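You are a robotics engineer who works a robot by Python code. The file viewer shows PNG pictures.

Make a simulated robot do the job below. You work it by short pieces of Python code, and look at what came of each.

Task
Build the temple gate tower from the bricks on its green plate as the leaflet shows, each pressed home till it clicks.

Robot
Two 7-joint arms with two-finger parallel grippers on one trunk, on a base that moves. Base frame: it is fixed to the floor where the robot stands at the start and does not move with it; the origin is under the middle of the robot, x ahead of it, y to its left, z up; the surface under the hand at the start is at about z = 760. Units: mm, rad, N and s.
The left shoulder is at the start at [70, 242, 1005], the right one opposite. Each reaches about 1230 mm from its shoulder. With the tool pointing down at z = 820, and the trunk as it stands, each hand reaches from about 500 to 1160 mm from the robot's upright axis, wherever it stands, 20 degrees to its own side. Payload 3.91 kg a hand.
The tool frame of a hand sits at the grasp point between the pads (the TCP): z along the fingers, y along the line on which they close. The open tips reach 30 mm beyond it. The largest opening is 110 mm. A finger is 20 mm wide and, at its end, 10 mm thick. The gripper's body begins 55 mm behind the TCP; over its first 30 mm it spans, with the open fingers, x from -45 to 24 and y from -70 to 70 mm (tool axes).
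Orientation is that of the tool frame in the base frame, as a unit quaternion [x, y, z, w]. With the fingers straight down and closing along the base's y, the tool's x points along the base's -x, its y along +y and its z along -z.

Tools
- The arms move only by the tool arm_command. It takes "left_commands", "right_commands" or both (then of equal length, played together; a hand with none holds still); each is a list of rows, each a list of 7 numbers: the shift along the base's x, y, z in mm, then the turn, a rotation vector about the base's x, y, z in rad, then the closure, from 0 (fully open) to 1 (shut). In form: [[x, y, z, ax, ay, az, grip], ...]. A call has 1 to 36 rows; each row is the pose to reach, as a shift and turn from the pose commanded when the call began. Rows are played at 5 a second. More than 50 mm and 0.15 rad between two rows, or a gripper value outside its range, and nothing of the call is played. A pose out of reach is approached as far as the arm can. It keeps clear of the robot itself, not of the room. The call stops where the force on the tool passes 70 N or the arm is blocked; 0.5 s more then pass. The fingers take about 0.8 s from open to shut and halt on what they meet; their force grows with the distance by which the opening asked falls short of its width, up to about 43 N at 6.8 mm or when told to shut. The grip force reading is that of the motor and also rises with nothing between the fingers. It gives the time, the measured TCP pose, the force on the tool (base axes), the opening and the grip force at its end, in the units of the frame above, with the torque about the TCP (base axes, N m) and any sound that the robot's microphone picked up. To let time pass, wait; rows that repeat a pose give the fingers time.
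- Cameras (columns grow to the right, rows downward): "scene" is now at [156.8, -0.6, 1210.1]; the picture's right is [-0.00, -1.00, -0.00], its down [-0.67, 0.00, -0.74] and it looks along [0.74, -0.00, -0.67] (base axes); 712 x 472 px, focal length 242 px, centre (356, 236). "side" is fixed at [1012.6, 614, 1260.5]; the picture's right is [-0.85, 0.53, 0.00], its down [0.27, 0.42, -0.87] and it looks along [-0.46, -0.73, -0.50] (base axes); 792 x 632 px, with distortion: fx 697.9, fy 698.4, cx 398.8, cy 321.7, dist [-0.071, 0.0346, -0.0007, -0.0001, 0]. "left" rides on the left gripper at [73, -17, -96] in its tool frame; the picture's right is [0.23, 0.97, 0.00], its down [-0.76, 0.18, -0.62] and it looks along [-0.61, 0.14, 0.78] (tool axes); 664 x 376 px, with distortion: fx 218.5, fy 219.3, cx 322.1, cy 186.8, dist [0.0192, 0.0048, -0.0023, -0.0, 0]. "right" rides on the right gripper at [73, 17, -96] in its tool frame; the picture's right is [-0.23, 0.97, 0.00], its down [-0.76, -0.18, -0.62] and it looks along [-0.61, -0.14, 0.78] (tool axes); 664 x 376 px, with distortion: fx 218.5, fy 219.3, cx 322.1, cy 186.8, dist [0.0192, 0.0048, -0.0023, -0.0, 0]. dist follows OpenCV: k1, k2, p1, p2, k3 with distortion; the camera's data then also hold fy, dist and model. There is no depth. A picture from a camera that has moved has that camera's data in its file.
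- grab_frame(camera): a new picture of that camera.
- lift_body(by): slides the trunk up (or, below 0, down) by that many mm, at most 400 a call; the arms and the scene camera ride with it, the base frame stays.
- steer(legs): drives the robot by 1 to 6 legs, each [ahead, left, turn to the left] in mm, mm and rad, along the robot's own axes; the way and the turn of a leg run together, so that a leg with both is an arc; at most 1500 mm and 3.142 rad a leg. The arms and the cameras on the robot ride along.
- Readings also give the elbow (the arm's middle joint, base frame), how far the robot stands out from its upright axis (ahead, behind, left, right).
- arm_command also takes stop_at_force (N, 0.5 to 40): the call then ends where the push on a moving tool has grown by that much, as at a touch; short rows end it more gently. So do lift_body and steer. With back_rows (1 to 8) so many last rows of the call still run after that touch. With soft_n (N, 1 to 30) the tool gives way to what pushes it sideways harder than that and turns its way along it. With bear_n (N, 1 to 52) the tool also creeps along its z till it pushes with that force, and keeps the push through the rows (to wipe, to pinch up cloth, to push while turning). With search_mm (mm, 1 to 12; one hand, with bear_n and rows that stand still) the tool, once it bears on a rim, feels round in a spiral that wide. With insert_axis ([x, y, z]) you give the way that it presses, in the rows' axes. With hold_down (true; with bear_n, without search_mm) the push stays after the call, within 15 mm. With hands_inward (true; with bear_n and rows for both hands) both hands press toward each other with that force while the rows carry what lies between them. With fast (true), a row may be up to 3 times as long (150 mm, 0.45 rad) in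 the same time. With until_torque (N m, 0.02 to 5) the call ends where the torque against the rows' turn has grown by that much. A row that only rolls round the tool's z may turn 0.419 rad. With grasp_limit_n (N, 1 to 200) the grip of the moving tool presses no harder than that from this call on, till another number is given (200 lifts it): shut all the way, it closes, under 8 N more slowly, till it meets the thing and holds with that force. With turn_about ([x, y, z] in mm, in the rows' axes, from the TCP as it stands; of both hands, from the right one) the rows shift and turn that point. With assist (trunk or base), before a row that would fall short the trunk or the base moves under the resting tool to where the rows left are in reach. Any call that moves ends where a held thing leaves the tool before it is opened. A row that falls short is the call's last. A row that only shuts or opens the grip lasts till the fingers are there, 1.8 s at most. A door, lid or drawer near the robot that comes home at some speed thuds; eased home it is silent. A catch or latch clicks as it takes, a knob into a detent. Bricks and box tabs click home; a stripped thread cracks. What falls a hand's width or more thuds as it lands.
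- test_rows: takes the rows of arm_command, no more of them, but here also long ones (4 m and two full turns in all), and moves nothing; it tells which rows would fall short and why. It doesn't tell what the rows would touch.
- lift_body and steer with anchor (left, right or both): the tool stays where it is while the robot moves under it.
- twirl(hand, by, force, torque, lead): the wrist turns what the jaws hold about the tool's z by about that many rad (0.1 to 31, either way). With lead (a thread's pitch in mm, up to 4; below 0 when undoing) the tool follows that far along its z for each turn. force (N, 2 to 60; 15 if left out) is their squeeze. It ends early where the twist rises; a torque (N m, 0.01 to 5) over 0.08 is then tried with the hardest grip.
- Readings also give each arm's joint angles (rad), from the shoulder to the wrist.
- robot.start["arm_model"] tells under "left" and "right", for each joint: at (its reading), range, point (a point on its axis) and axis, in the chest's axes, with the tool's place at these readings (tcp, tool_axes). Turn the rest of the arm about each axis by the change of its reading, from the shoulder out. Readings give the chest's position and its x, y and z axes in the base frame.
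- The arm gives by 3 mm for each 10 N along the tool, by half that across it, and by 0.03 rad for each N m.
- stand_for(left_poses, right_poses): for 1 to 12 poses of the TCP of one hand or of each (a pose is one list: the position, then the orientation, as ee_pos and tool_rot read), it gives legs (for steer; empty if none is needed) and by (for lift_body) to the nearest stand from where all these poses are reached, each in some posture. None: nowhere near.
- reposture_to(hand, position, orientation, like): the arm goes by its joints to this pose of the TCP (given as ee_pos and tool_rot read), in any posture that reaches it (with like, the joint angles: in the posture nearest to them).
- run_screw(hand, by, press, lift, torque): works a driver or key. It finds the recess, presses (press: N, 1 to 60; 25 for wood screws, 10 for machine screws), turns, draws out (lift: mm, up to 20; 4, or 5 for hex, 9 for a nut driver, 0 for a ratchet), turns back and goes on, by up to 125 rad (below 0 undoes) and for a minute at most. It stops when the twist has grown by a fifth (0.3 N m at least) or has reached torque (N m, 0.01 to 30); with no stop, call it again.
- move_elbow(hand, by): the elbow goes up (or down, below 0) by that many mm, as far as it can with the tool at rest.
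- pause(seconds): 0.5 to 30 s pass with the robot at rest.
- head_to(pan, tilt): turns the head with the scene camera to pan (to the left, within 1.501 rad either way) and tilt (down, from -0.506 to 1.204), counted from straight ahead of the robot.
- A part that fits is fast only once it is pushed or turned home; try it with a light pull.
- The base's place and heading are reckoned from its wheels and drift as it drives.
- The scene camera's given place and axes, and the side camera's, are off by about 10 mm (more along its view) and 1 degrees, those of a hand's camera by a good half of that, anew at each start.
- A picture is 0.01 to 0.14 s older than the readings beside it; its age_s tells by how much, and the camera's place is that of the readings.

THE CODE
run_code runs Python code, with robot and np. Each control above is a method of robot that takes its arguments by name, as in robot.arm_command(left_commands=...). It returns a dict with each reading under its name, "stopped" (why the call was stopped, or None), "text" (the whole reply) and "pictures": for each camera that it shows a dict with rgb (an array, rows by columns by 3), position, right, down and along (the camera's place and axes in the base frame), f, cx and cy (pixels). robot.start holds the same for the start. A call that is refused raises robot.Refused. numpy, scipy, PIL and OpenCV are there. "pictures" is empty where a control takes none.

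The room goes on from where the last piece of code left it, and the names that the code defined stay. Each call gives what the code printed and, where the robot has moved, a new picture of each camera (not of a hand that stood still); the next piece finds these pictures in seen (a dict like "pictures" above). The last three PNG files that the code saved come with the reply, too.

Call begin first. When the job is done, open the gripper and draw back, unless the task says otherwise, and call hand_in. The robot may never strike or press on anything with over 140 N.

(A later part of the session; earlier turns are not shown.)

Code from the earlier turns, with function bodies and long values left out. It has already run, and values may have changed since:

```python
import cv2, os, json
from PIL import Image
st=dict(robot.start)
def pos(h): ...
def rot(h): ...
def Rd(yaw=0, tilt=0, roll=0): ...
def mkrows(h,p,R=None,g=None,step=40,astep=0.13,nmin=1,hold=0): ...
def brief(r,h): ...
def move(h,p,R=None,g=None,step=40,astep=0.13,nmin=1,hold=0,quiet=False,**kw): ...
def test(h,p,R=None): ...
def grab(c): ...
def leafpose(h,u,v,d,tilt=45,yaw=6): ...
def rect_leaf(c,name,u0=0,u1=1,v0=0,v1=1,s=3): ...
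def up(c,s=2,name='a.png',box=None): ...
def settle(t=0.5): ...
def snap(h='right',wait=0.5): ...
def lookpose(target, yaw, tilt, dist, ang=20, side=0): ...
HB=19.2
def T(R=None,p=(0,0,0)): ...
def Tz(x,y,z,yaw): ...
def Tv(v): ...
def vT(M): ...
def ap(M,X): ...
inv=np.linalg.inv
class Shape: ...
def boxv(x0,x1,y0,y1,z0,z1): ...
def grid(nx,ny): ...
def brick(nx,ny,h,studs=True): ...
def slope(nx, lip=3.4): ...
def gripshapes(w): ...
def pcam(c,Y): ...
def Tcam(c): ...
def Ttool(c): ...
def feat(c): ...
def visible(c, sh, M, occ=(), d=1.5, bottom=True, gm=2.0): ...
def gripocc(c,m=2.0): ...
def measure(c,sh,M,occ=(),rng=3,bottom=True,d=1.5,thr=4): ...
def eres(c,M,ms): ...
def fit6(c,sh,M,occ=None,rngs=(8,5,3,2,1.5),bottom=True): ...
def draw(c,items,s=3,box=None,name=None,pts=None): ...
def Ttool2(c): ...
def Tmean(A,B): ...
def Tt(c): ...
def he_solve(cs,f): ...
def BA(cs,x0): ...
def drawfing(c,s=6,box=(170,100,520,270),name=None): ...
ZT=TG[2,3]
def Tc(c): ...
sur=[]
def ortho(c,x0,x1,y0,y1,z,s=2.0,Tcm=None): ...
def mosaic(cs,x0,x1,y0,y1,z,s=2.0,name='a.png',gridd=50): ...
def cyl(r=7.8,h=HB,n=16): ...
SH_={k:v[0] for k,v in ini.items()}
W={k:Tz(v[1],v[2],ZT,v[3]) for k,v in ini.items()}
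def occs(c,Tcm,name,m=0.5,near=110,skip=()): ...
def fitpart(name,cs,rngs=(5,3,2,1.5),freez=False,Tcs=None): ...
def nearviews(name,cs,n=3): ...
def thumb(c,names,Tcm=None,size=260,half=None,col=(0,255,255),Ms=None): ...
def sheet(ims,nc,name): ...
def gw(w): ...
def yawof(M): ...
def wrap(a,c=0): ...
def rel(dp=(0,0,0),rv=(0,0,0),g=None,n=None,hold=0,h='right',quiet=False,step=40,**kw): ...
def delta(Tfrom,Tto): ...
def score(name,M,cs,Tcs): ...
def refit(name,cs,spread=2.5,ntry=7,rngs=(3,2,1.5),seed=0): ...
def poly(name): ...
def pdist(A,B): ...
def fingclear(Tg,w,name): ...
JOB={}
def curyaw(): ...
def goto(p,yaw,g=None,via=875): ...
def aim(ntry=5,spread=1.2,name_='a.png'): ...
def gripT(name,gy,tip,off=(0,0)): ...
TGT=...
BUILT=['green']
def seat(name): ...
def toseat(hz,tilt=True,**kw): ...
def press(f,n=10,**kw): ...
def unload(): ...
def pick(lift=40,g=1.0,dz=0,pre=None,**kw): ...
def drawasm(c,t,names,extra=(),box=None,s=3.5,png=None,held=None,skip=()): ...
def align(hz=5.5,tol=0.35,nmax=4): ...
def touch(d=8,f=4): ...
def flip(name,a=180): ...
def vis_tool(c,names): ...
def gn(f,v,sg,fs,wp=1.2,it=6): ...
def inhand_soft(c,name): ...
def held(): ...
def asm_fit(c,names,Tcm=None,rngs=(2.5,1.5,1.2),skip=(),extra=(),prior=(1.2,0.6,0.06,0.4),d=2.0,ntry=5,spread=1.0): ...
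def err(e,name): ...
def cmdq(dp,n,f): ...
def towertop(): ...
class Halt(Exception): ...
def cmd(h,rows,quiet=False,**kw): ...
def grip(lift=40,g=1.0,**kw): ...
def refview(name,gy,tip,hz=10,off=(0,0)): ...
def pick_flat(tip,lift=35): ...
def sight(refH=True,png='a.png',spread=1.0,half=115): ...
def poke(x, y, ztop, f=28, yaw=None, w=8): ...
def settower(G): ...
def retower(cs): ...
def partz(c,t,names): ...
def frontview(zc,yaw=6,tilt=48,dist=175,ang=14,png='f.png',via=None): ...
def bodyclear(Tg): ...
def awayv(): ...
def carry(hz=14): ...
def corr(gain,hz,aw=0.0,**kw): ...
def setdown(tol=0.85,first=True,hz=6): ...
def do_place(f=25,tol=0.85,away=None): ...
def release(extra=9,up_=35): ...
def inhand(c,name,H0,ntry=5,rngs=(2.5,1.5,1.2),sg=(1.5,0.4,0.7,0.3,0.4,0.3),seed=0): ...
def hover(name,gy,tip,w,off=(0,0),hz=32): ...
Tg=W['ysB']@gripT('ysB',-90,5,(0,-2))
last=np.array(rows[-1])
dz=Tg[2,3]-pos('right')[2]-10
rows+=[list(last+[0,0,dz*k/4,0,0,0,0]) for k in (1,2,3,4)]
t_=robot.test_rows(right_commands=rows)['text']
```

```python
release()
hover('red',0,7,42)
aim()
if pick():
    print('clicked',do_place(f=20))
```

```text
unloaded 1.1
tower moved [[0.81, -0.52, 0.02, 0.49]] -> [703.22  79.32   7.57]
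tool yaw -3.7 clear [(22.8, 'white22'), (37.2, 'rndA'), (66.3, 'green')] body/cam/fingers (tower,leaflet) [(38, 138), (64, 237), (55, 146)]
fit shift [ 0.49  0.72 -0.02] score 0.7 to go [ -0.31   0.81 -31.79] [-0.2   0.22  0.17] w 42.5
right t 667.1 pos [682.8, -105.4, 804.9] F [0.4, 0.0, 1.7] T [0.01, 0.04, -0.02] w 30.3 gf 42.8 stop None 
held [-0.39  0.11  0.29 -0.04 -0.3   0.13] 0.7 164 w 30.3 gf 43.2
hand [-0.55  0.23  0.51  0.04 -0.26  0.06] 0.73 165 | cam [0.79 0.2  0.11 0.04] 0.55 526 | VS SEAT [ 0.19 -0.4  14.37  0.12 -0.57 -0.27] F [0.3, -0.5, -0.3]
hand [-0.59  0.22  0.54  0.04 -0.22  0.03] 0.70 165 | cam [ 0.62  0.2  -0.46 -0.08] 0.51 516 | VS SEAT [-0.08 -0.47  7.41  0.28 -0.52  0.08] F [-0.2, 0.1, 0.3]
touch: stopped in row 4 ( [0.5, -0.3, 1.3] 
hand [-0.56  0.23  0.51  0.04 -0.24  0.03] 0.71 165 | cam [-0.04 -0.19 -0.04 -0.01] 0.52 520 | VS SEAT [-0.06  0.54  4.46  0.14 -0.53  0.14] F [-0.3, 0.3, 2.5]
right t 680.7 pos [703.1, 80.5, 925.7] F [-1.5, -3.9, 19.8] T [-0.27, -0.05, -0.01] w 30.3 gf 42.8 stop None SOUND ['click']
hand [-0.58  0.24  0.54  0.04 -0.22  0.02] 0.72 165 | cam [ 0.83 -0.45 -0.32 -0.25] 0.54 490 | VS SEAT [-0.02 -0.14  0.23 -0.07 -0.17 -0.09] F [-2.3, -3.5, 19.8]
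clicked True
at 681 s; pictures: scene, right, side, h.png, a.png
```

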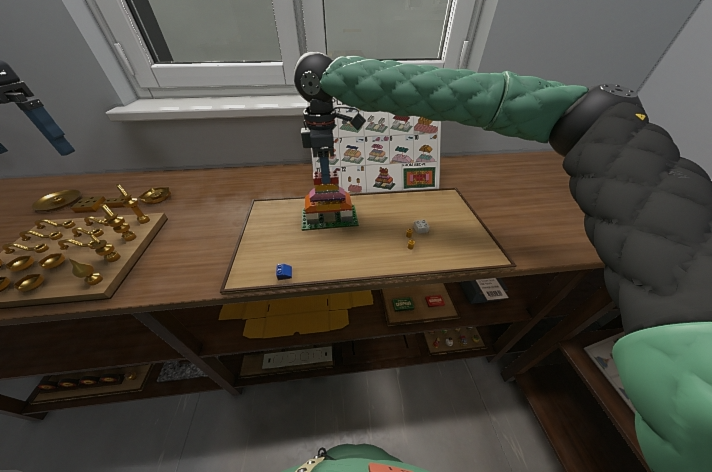

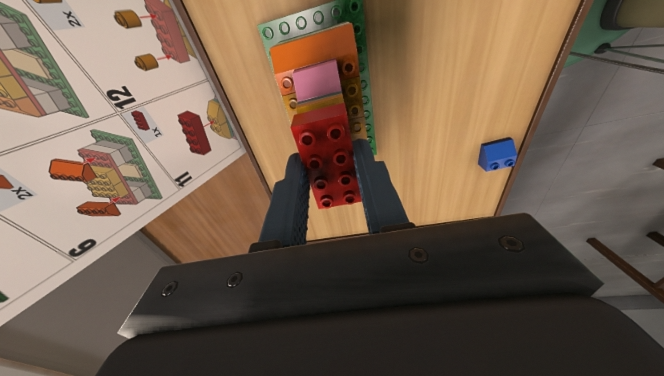

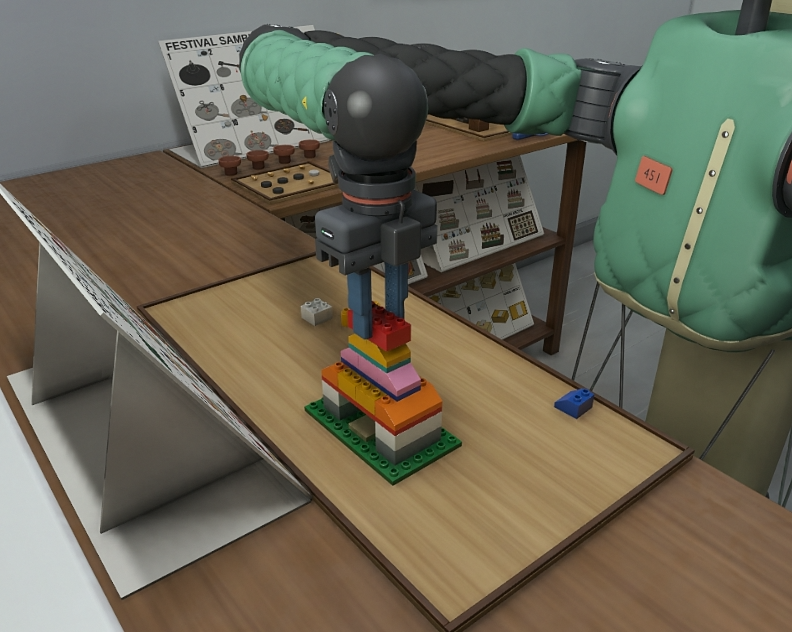

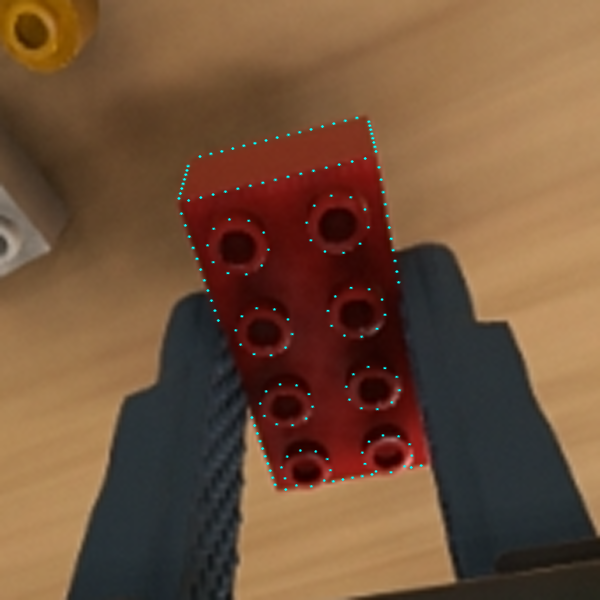

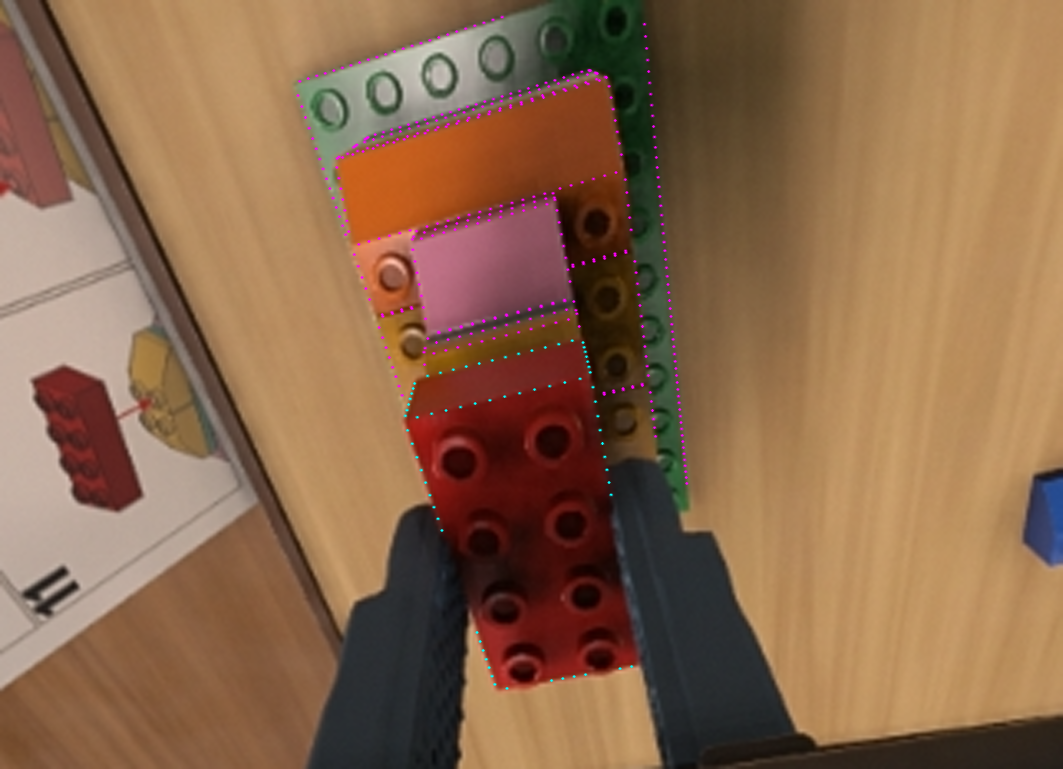

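```python
release()
class Cyl(Shape):
    def __init__(s,r=7.8,h=HB,n=40):
        a=np.linspace(0,2*np.pi,n,endpoint=False)
        Shape.__init__(s,[(r*np.cos(t),r*np.sin(t),z) for t in a for z in(0,h)],[(0,0)],h);s.smooth=True;s._c=None
    def samples(s,d=1.5):
        if s._c is None:
            P=[];Tn=[];F=[];I=[]
            for k,(i,j,f) in enumerate(s.e):
                a,b=s.v[i],s.v[j];L_=np.linalg.norm(b-a)
                for t in ([L_/2] if L_<3 else np.arange(1.5,L_-1.4,1.2)):
                    P.append(a+(b-a)*t/L_);Tn.append((b-a)/L_);F.append(f[:2]);I.append(k)
            s._c=np.array(P),np.array(Tn),np.array(F),np.array(I)
        return s._c
if '_visible0' not in globals(): _visible0=visible
def visible(c,sh,M,occ=(),d=1.5,bottom=True,gm=2.0):
    P,Tn,I,sil=_visible0(c,sh,M,occ,d,bottom)
    if getattr(sh,'smooth',False):
        k=sil|(np.abs(Tn[:,2])<0.5);return P[k],Tn[k],I[k],sil[k]
    return P,Tn,I,sil
RND=Cyl();SH_['rndA']=SH_['rndB']=RND
for k in ('rndA','rndB'):
    cs=nearviews(k,sur,3);sc=refit(k,cs,1.5,7);W[k]=Tz(W[k][0,3],W[k][1,3],ZT,0);print(k,W[k][:2,3],sc)
hover('rndB',6,8,28)
aim()
```

```text
unloaded 1.6
tower moved [[-0.96, -0.32, 0.34, 0.28]] -> [702.31  78.87   7.85]
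rndA [ 624.3  -141.37] 0.6531921632147971
rndB [ 580.62 -138.67] 0.5565753452133549
tool yaw 6.0 clear [(25.5, 'rndA'), (31.1, 'rndA'), (39.5, 'white22')] body/cam/fingers (tower,leaflet) [(64, 241), (148, 336), (86, 244)]
fit shift [ -0.08  -0.27 -40.36] score 0.51 to go [ -0.46   1.84 -32.7 ] [  0.24  -0.02 -40.62] w 28.2
at 693 s; pictures: scene, right, side, a.png
```

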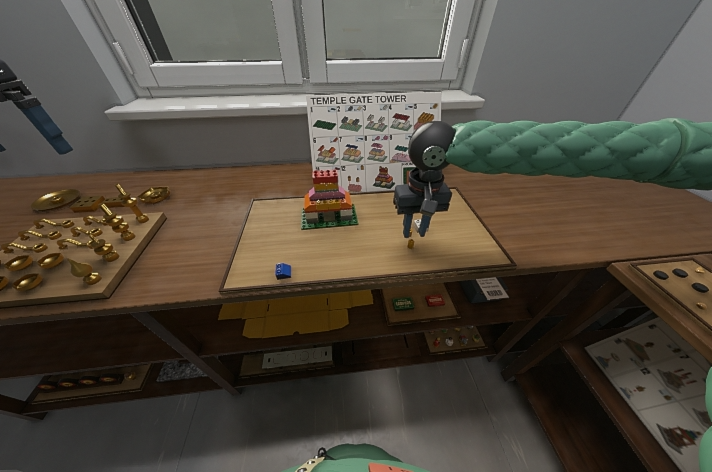

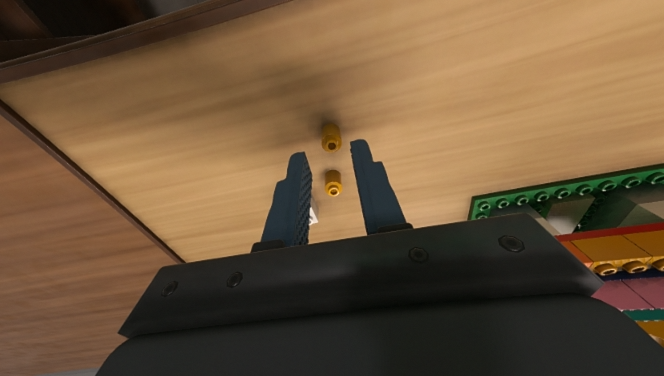

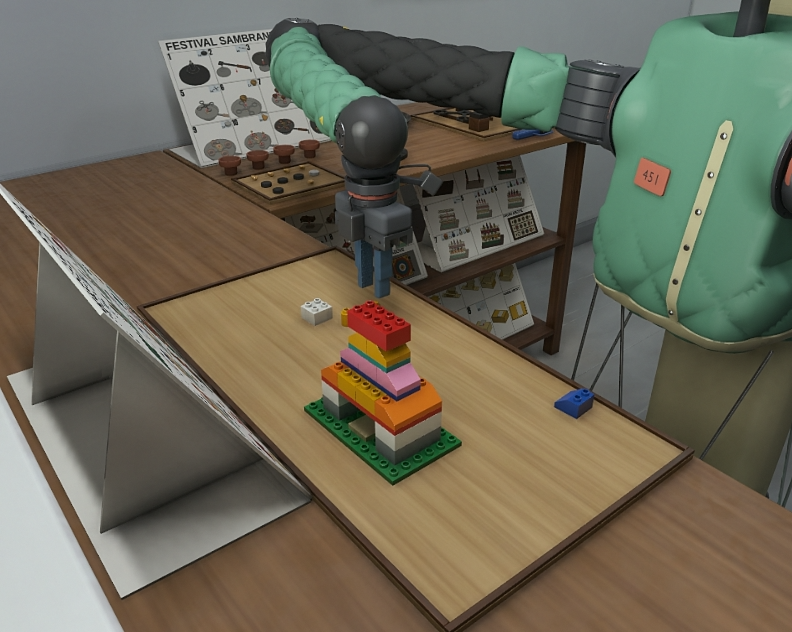

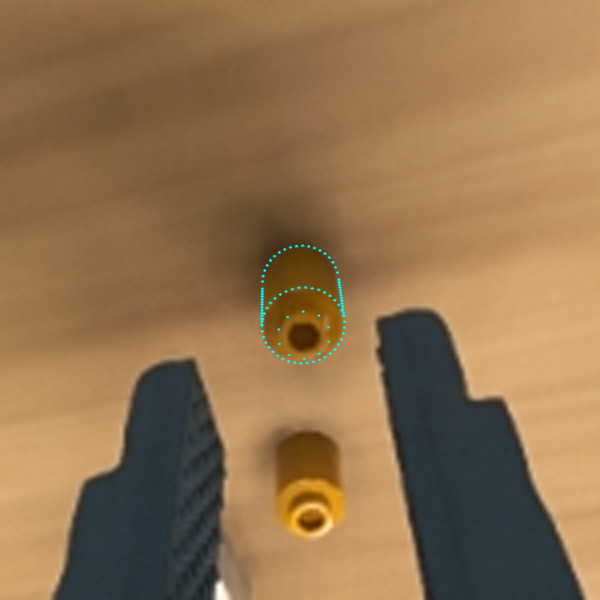

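```python
def aimr():
    name=JOB['name'];c=snap();JOB['c']=c;y0=curyaw()
    sc=refit(name,[c],1.0,5);W[name]=Tz(W[name][0,3],W[name][1,3],ZT,y0)
    JOB['dp'],JOB['rv']=delta(Tt(c),W[name]@JOB['G']);print('score',round(sc,2),'to go',JOB['dp'],np.degrees(JOB['rv']))
TGT['rndB'],TGT['rndA']=(-8,24,140.8,0),(-8,-24,140.8,0)
JOB['G']=gripT('rndB',0,7)
aimr()
if pick():
    carry();e=sight(png=None,spread=1.3)
    e=setdown(0.6)
```

```text
score 0.51 to go [ -0.44   1.89 -33.66] [0.23 0.07 0.04]
right t 696.9 pos [581.5, -139.6, 804.8] F [-1.0, -0.2, -0.3] T [-0.01, -0.01, 0.0] w 13.8 gf 43.4 stop None 
held [ 0.35  0.12 -0.05 -0.    0.03 -0.  ] 0.51 33 w 13.8 gf 42.8
hand [ 0.3   0.14 -0.11 -0.01  0.09 -0.  ] 0.44 33 | cam [-0.16 -0.69 -0.6  -0.03] 0.5 1074 | VS SEAT [-0.19 -0.96 13.4  -0.43  0.34 -0.06] F [-0.3, -0.6, -0.7]
hand [ 0.32  0.09  0.01 -0.01  0.09  0.  ] 0.51 32 | cam [-0.06  0.04 -0.81  0.  ] 0.53 1091 | VS SEAT [ 0.07 -0.28  6.73 -0.42  0.32 -0.05] F [-0.4, 0.6, 0.1]
touch: stopped in row 8 ( [-0.6, 1.0, 1.8] 
hand [ 0.34  0.08 -0.   -0.    0.08  0.  ] 0.45 32 | cam [ 0.64  0.1  -0.58 -0.42] 0.53 1076 | VS SEAT [ 0.07 -0.09  2.5  -0.37  0.34 -0.46] F [-0.1, 0.0, 2.0]
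at 708 s; pictures: scene, right, side, h.png, a.png
```

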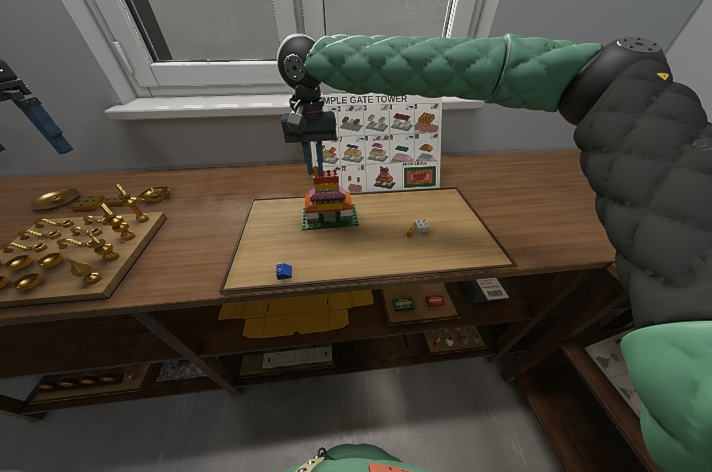

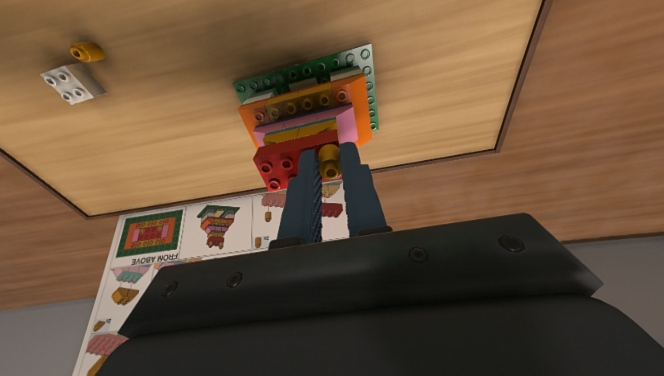

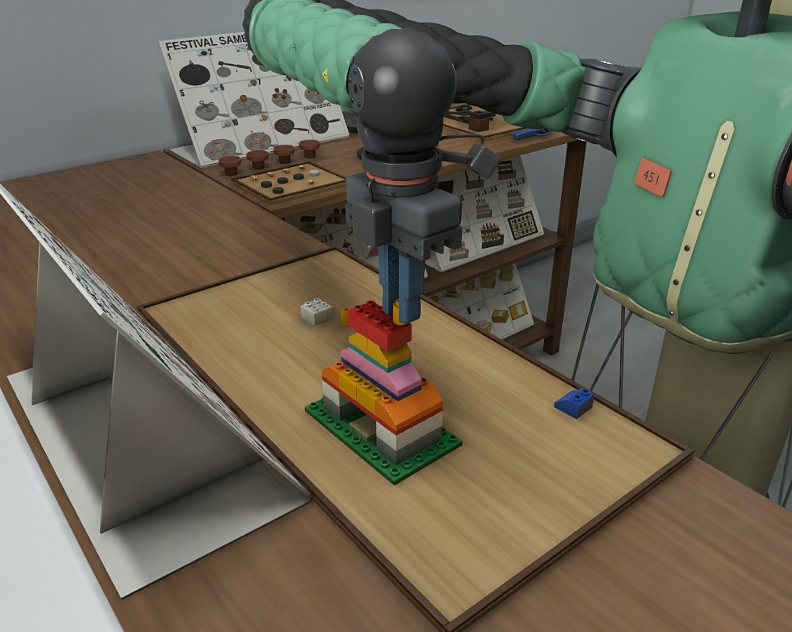

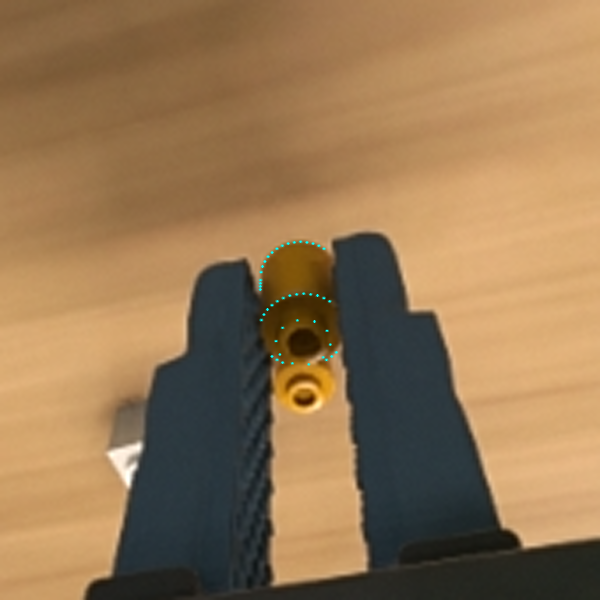

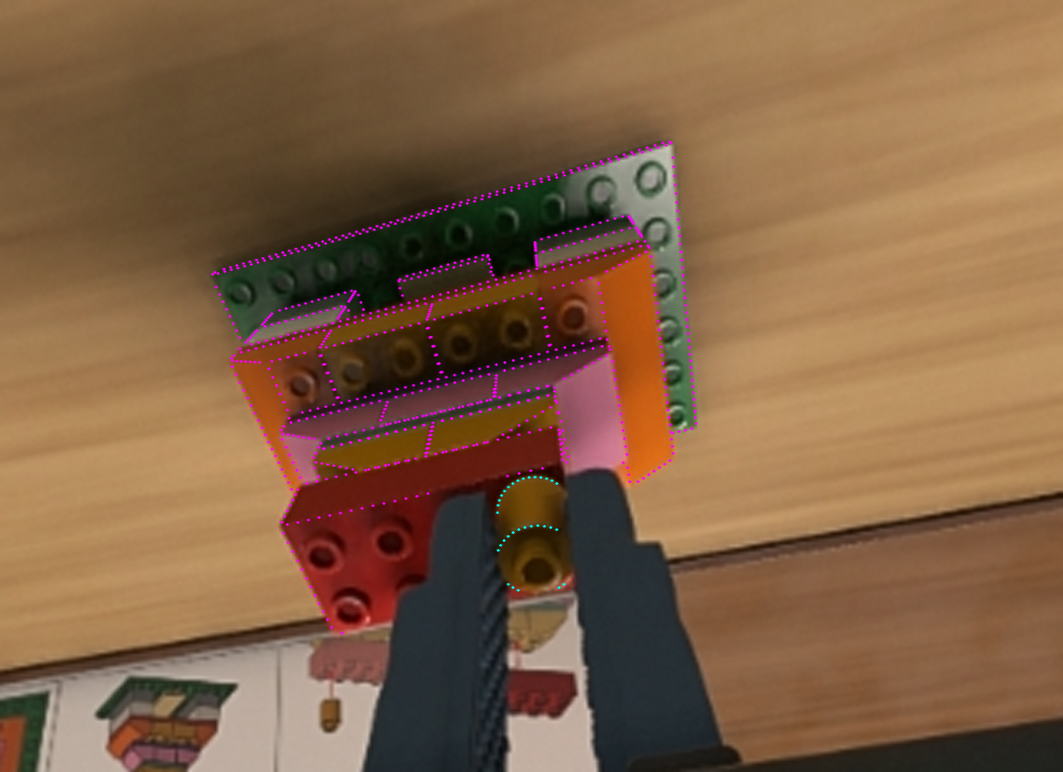

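```python
def softpress(fs=(5,7,9)):
    for f in fs:
        r=press(f,n=12);e=sight()
        if 'click' in str(r.get('heard','')): return True
    return False
print(softpress())
```

```text
right t 710.7 pos [689.4, 103.8, 945.5] F [0.0, 0.7, 5.8] T [0.02, 0.0, 0.01] w 13.8 gf 42.9 stop None SOUND ['click']
hand [ 0.37  0.1   0.02 -0.01  0.07  0.  ] 0.45 33 | cam [ 0.93 -1.19 -0.33 -0.39] 0.52 1093 | VS SEAT [ 0.19 -0.   -0.37 -0.39  0.29 -0.46] F [0.0, 0.2, 7.6]
True
at 711 s; pictures: scene, side, a.png
```

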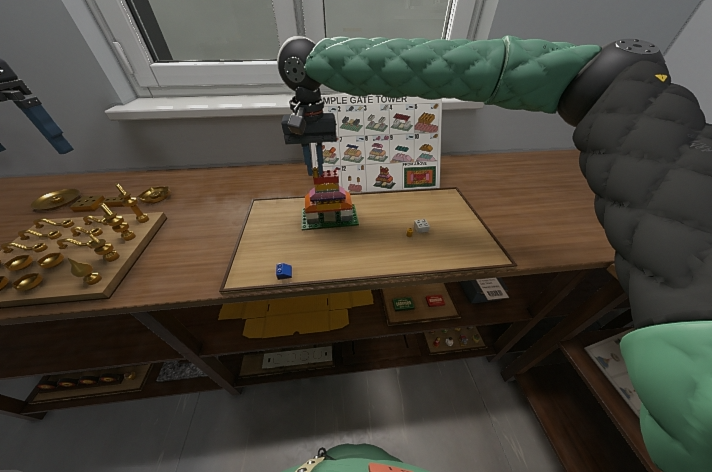

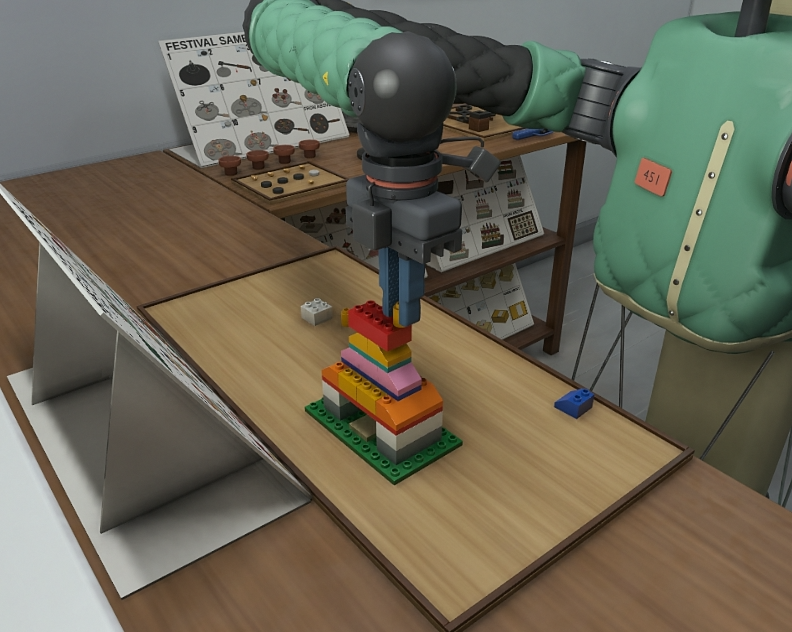

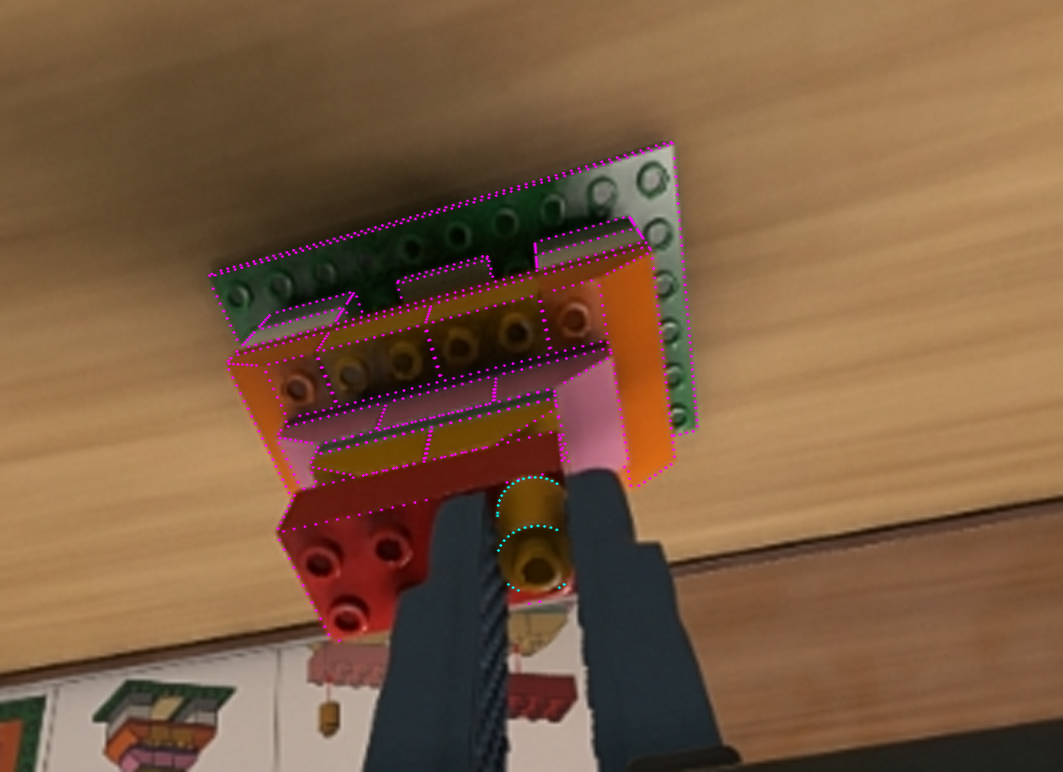

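```python
release()
W['rndA']=Tz(W['rndA'][0,3],W['rndA'][1,3],ZT,-15)
hover('rndA',0,7,26)
aimr()
if pick():
    carry();e=sight(png=None,spread=1.3)
    e=setdown(0.6)
    if e is not None and 1.5<e[2]<4.6: print('clicked',softpress())
```

```text
unloaded 2.3
tower moved [[-0.31, 0.52, 0.48, 0.44]] -> [701.94  79.35   8.28]
tool yaw -15.0 clear [(5.1, 'white22'), (33.4, 'white22'), (116.1, 'green')] body/cam/fingers (tower,leaflet) [(66, 182), (100, 282), (89, 196)]
score 0.42 to go [ -0.2    0.83 -32.13] [ 0.05  0.04 -0.1 ]
right t 724.3 pos [624.2, -142.6, 804.3] F [1.3, -0.5, -0.1] T [0.02, 0.0, 0.0] w 14.2 gf 42.9 stop None 
held [ 0.13  0.15 -0.16 -0.02  0.03 -0.  ] 0.5 35 w 14.2 gf 43.0
hand [ 0.1   0.26 -0.24 -0.    0.06 -0.  ] 0.58 38 | cam [ 0.01 -0.63 -0.21  0.09] 0.54 1169 | VS SEAT [-0.06 -1.31 11.37 -0.35  0.21 -0.14] F [0.2, 0.7, -0.5]
hand [ 0.13  0.19 -0.13  0.01  0.07 -0.  ] 0.52 35 | cam [ 0.38 -0.39 -0.62  0.06] 0.54 1167 | VS SEAT [ 0.29 -0.01  6.2  -0.33  0.19 -0.14] F [0.5, 0.2, -0.1]
touch: stopped in row 8 ( [0.5, 0.8, 1.0] 
hand [ 0.17  0.26 -0.15 -0.01  0.07 -0.  ] 0.54 38 | cam [ 1.09 -1.14 -0.04  0.38] 0.55 1171 | VS SEAT [ 0.55 -0.04  1.98 -0.31  0.23  0.13] F [1.2, 0.7, 1.7]
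right t 738.1 pos [696.6, 55.7, 945.3] F [-0.9, -0.8, 4.2] T [0.0, 0.0, -0.04] w 14.2 gf 42.8 stop None SOUND ['click']
hand [ 0.23  0.23 -0.07  0.    0.05 -0.  ] 0.50 37 | cam [ 1.77 -1.79 -0.45  0.36] 0.55 1155 | VS SEAT [ 0.56 -0.14 -0.77 -0.33  0.2   0.09] F [0.2, 0.1, 3.9]
clicked True
at 739 s; pictures: scene, right, side, h.png, a.png
```

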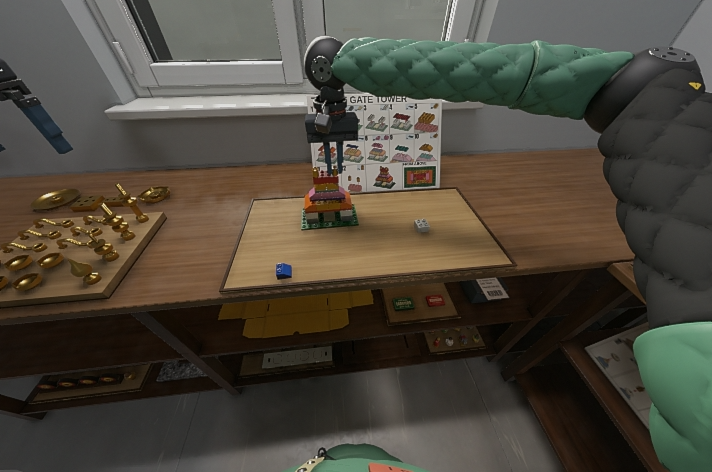

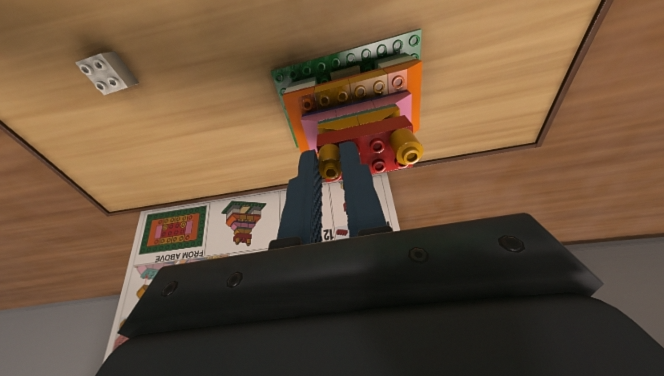

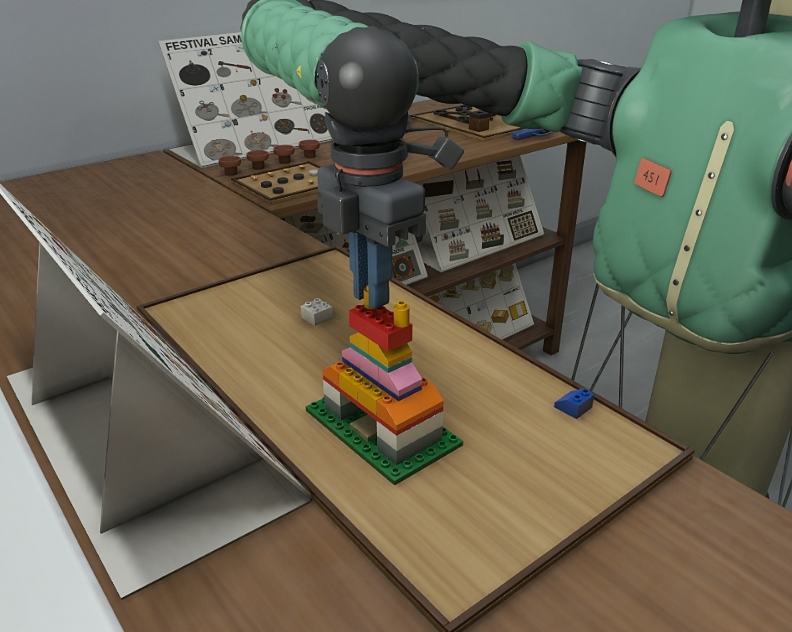

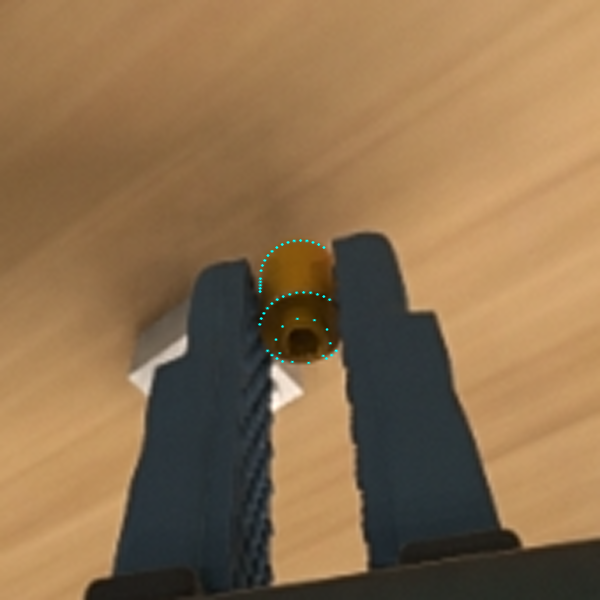

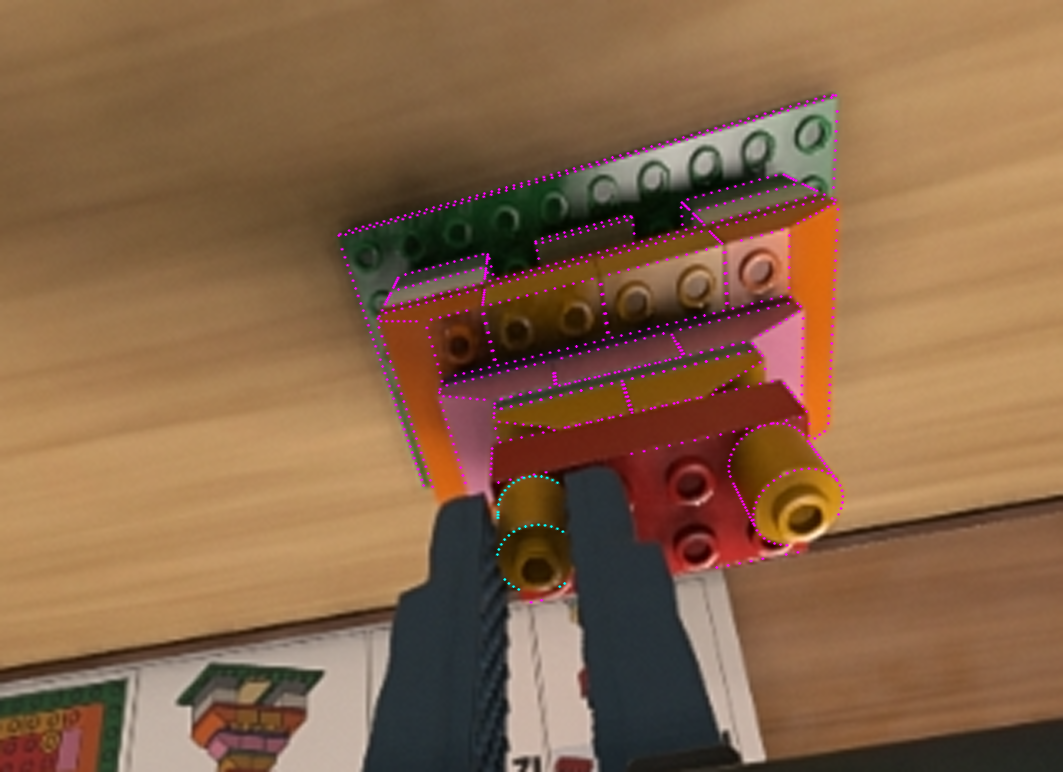

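```python
release(up_=40)
move('right',[600,60,pos('right')[2]+5],Rd(8),g=0.0,quiet=True)
p,R=frontview(85,yaw=8,dist=235,tilt=58,ang=20)
t_=test('right',p,R)
JOB['w']=110;print(bodyclear(T(R,p)))
if 'every row' in t_['text']:
    move('right',[p[0],p[1],985],R,quiet=True)
    move('right',p,R,quiet=True)
    cf=snap();retower([cf])
    sc,t,v,n=asm_fit(cf,BUILT);print(v,sc/n,n);partz(cf,t,BUILT)
    def upright(c,t,s=6):
        # view re-projected on the tower's front plane
        ys=np.arange(100,-100,-1/s);zs=np.arange(175,-20,-1/s);yy,zz=np.meshgrid(ys,zs)
        X=ap(W['green'],np.c_[np.full(yy.size,-20.),yy.ravel(),zz.ravel()])
        m=pcam(c,ap(inv(t),X)).reshape(*yy.shape,2).astype(np.float32)
        return cv2.remap(c['rgb'],m[...,0],m[...,1],cv2.INTER_CUBIC)
    Image.fromarray(upright(cf,t,5)).save('a.png')
    _=up(grab('side'),4,'b.png',(285,270,485,495))
```

```text
unloaded 1.8
tower moved [[-1.36, -0.46, -0.4, -0.43]] -> [700.66  78.7    7.85]
tcp [592.93  56.49 911.49] tips in plate frame [[-78.0, -72.0, 137.0], [-78.0, 58.0, 137.0], [-89.0, -72.0, 120.0], [-89.0, 58.0, 120.0]] cam [471.64  56.61 900.46]
every row is in reach
[(111, 326), (146, 352), (74, 266)]
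tower moved [[2.61, 0.4, 0.67, 0.05]] -> [703.19  79.46   7.9 ]
[ 0.04 -0.03 -0.6   0.01  0.02  0.  ] 0.5910377280936586 1383
   green dz,rx,ry [-0.41 -0.06  0.14] 224
   greyA dz,rx,ry [ 0.36 -0.47 -0.45] 149
   greyB dz,rx,ry [ 0.27  0.45 -0.16] 172
   tile dz,rx,ry [-0.16  0.12 -0.53] 182
   whiteA dz,rx,ry [ 0.19  0.   -0.32] 125
   whiteB dz,rx,ry [ 0.45  0.21 -0.65] 127
   redP dz,rx,ry [-0.1   0.38  0.03] 256
   yelA dz,rx,ry [-0.33 -0.52  0.11] 116
   yelB dz,rx,ry [ 0.13 -1.9  -0.34] 134
   orA dz,rx,ry [ 0.3   1.35 -0.49] 179
   orB dz,rx,ry [0.2  1.47 0.27] 173
   blueP dz,rx,ry [ 0.09 -0.06  0.04] 127
   pink dz,rx,ry [ 0.11 -0.15  0.22] 73
   pinkA dz,rx,ry [ 0.44 -0.02 -1.2 ] 123
   pinkB dz,rx,ry [-0.37  0.29 -1.74] 122
   teal dz,rx,ry [ 0.08 -0.1   0.06] 129
   ysA dz,rx,ry [-0.12 -0.61  0.19] 77
   ysB dz,rx,ry [ 0.19 -0.42 -0.17] 111
   red dz,rx,ry [-0.37  0.67  0.  ] 154
   rndB dz,rx,ry [-0.45 -0.64 -0.07] 53
   rndA dz,rx,ry [-0.51 -1.15  0.  ] 53
at 748 s; pictures: scene, right, side, a.png, b.png
```

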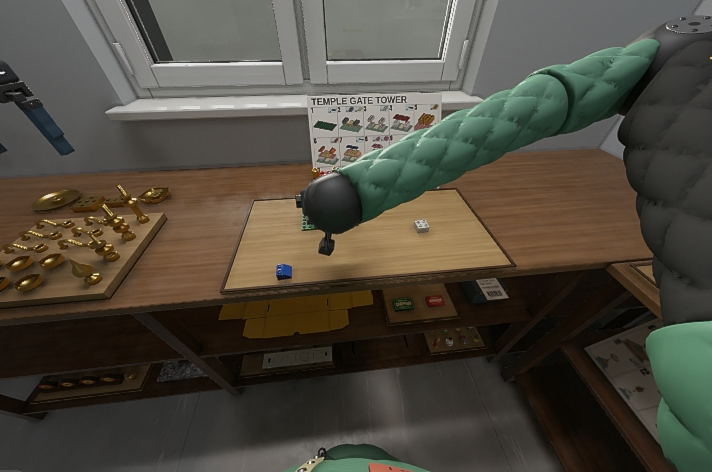

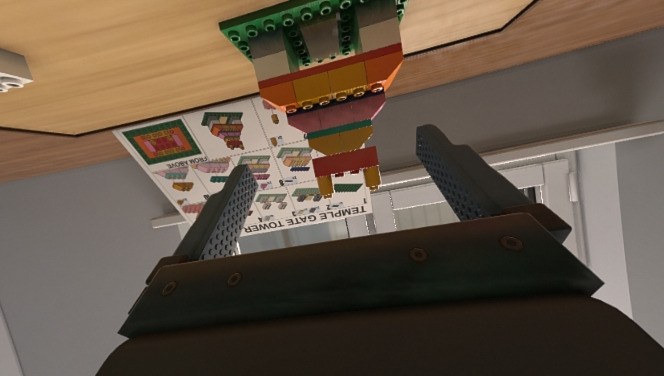

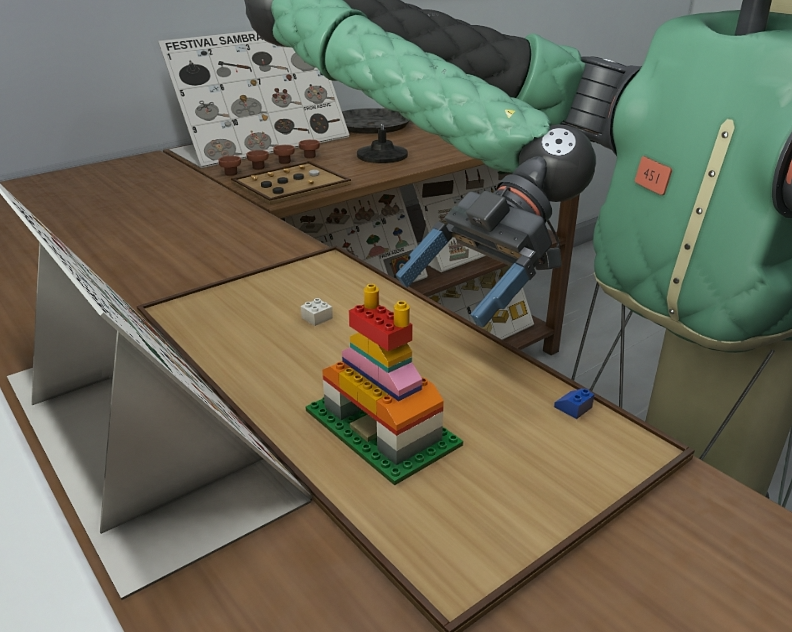

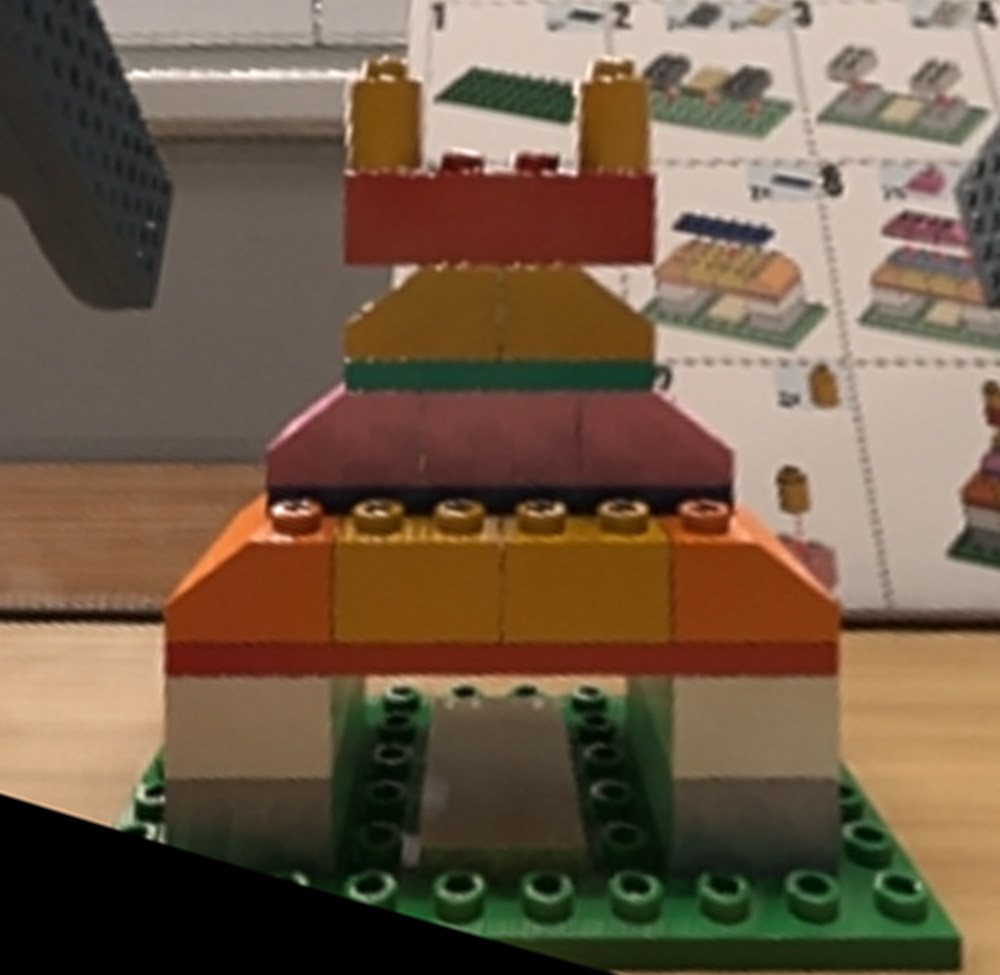

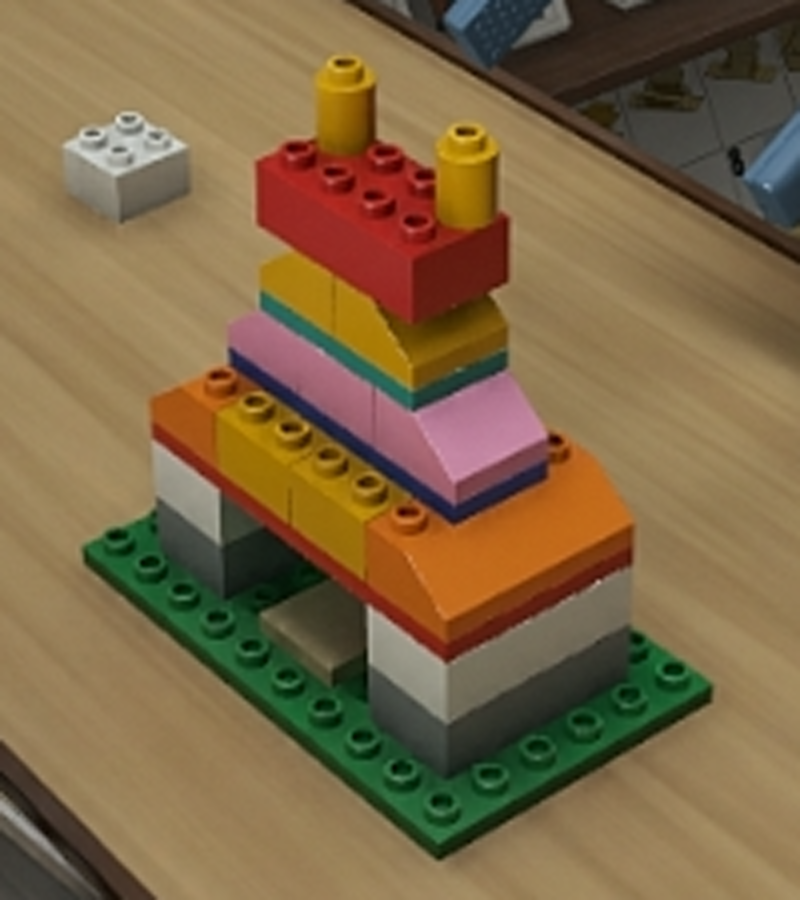

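```python
move('right',[570,30,990],quiet=True)
move('right',[620,-260,1000],Rd(0),g=0.0)
r=settle(2.0);print(r.get('heard'),r['right_grip_width'],r['left_grip_width'])
```

```text
right t 750.7 pos [620.7, -260.3, 998.9] F [0.5, 0.0, -0.3] T [0.01, 0.0, 0.01] w 109.4 gf 0.1 stop None 
None 109.4 110.0
at 753 s; pictures: scene, right, side
```

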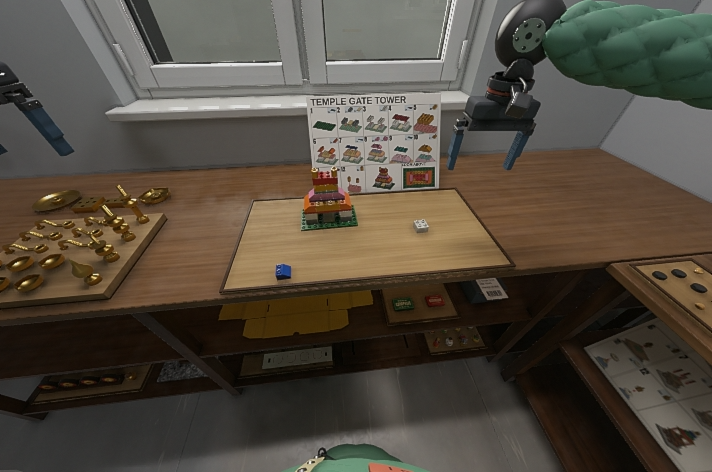

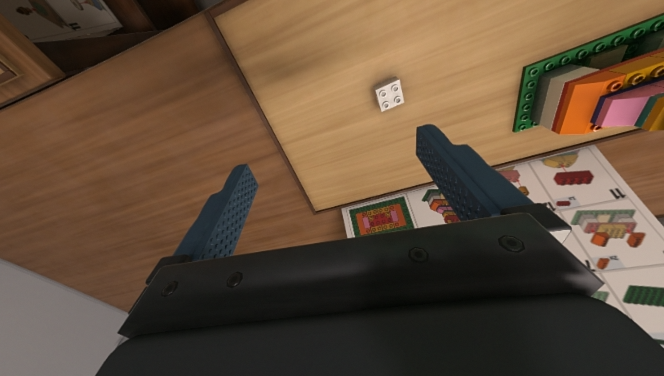

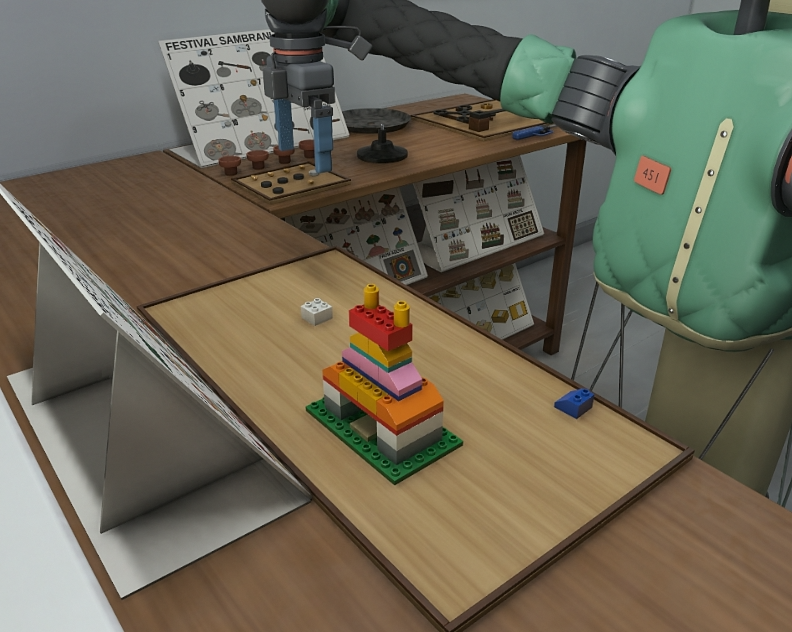

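Request:
hand_in()

```text
Handed in.
```

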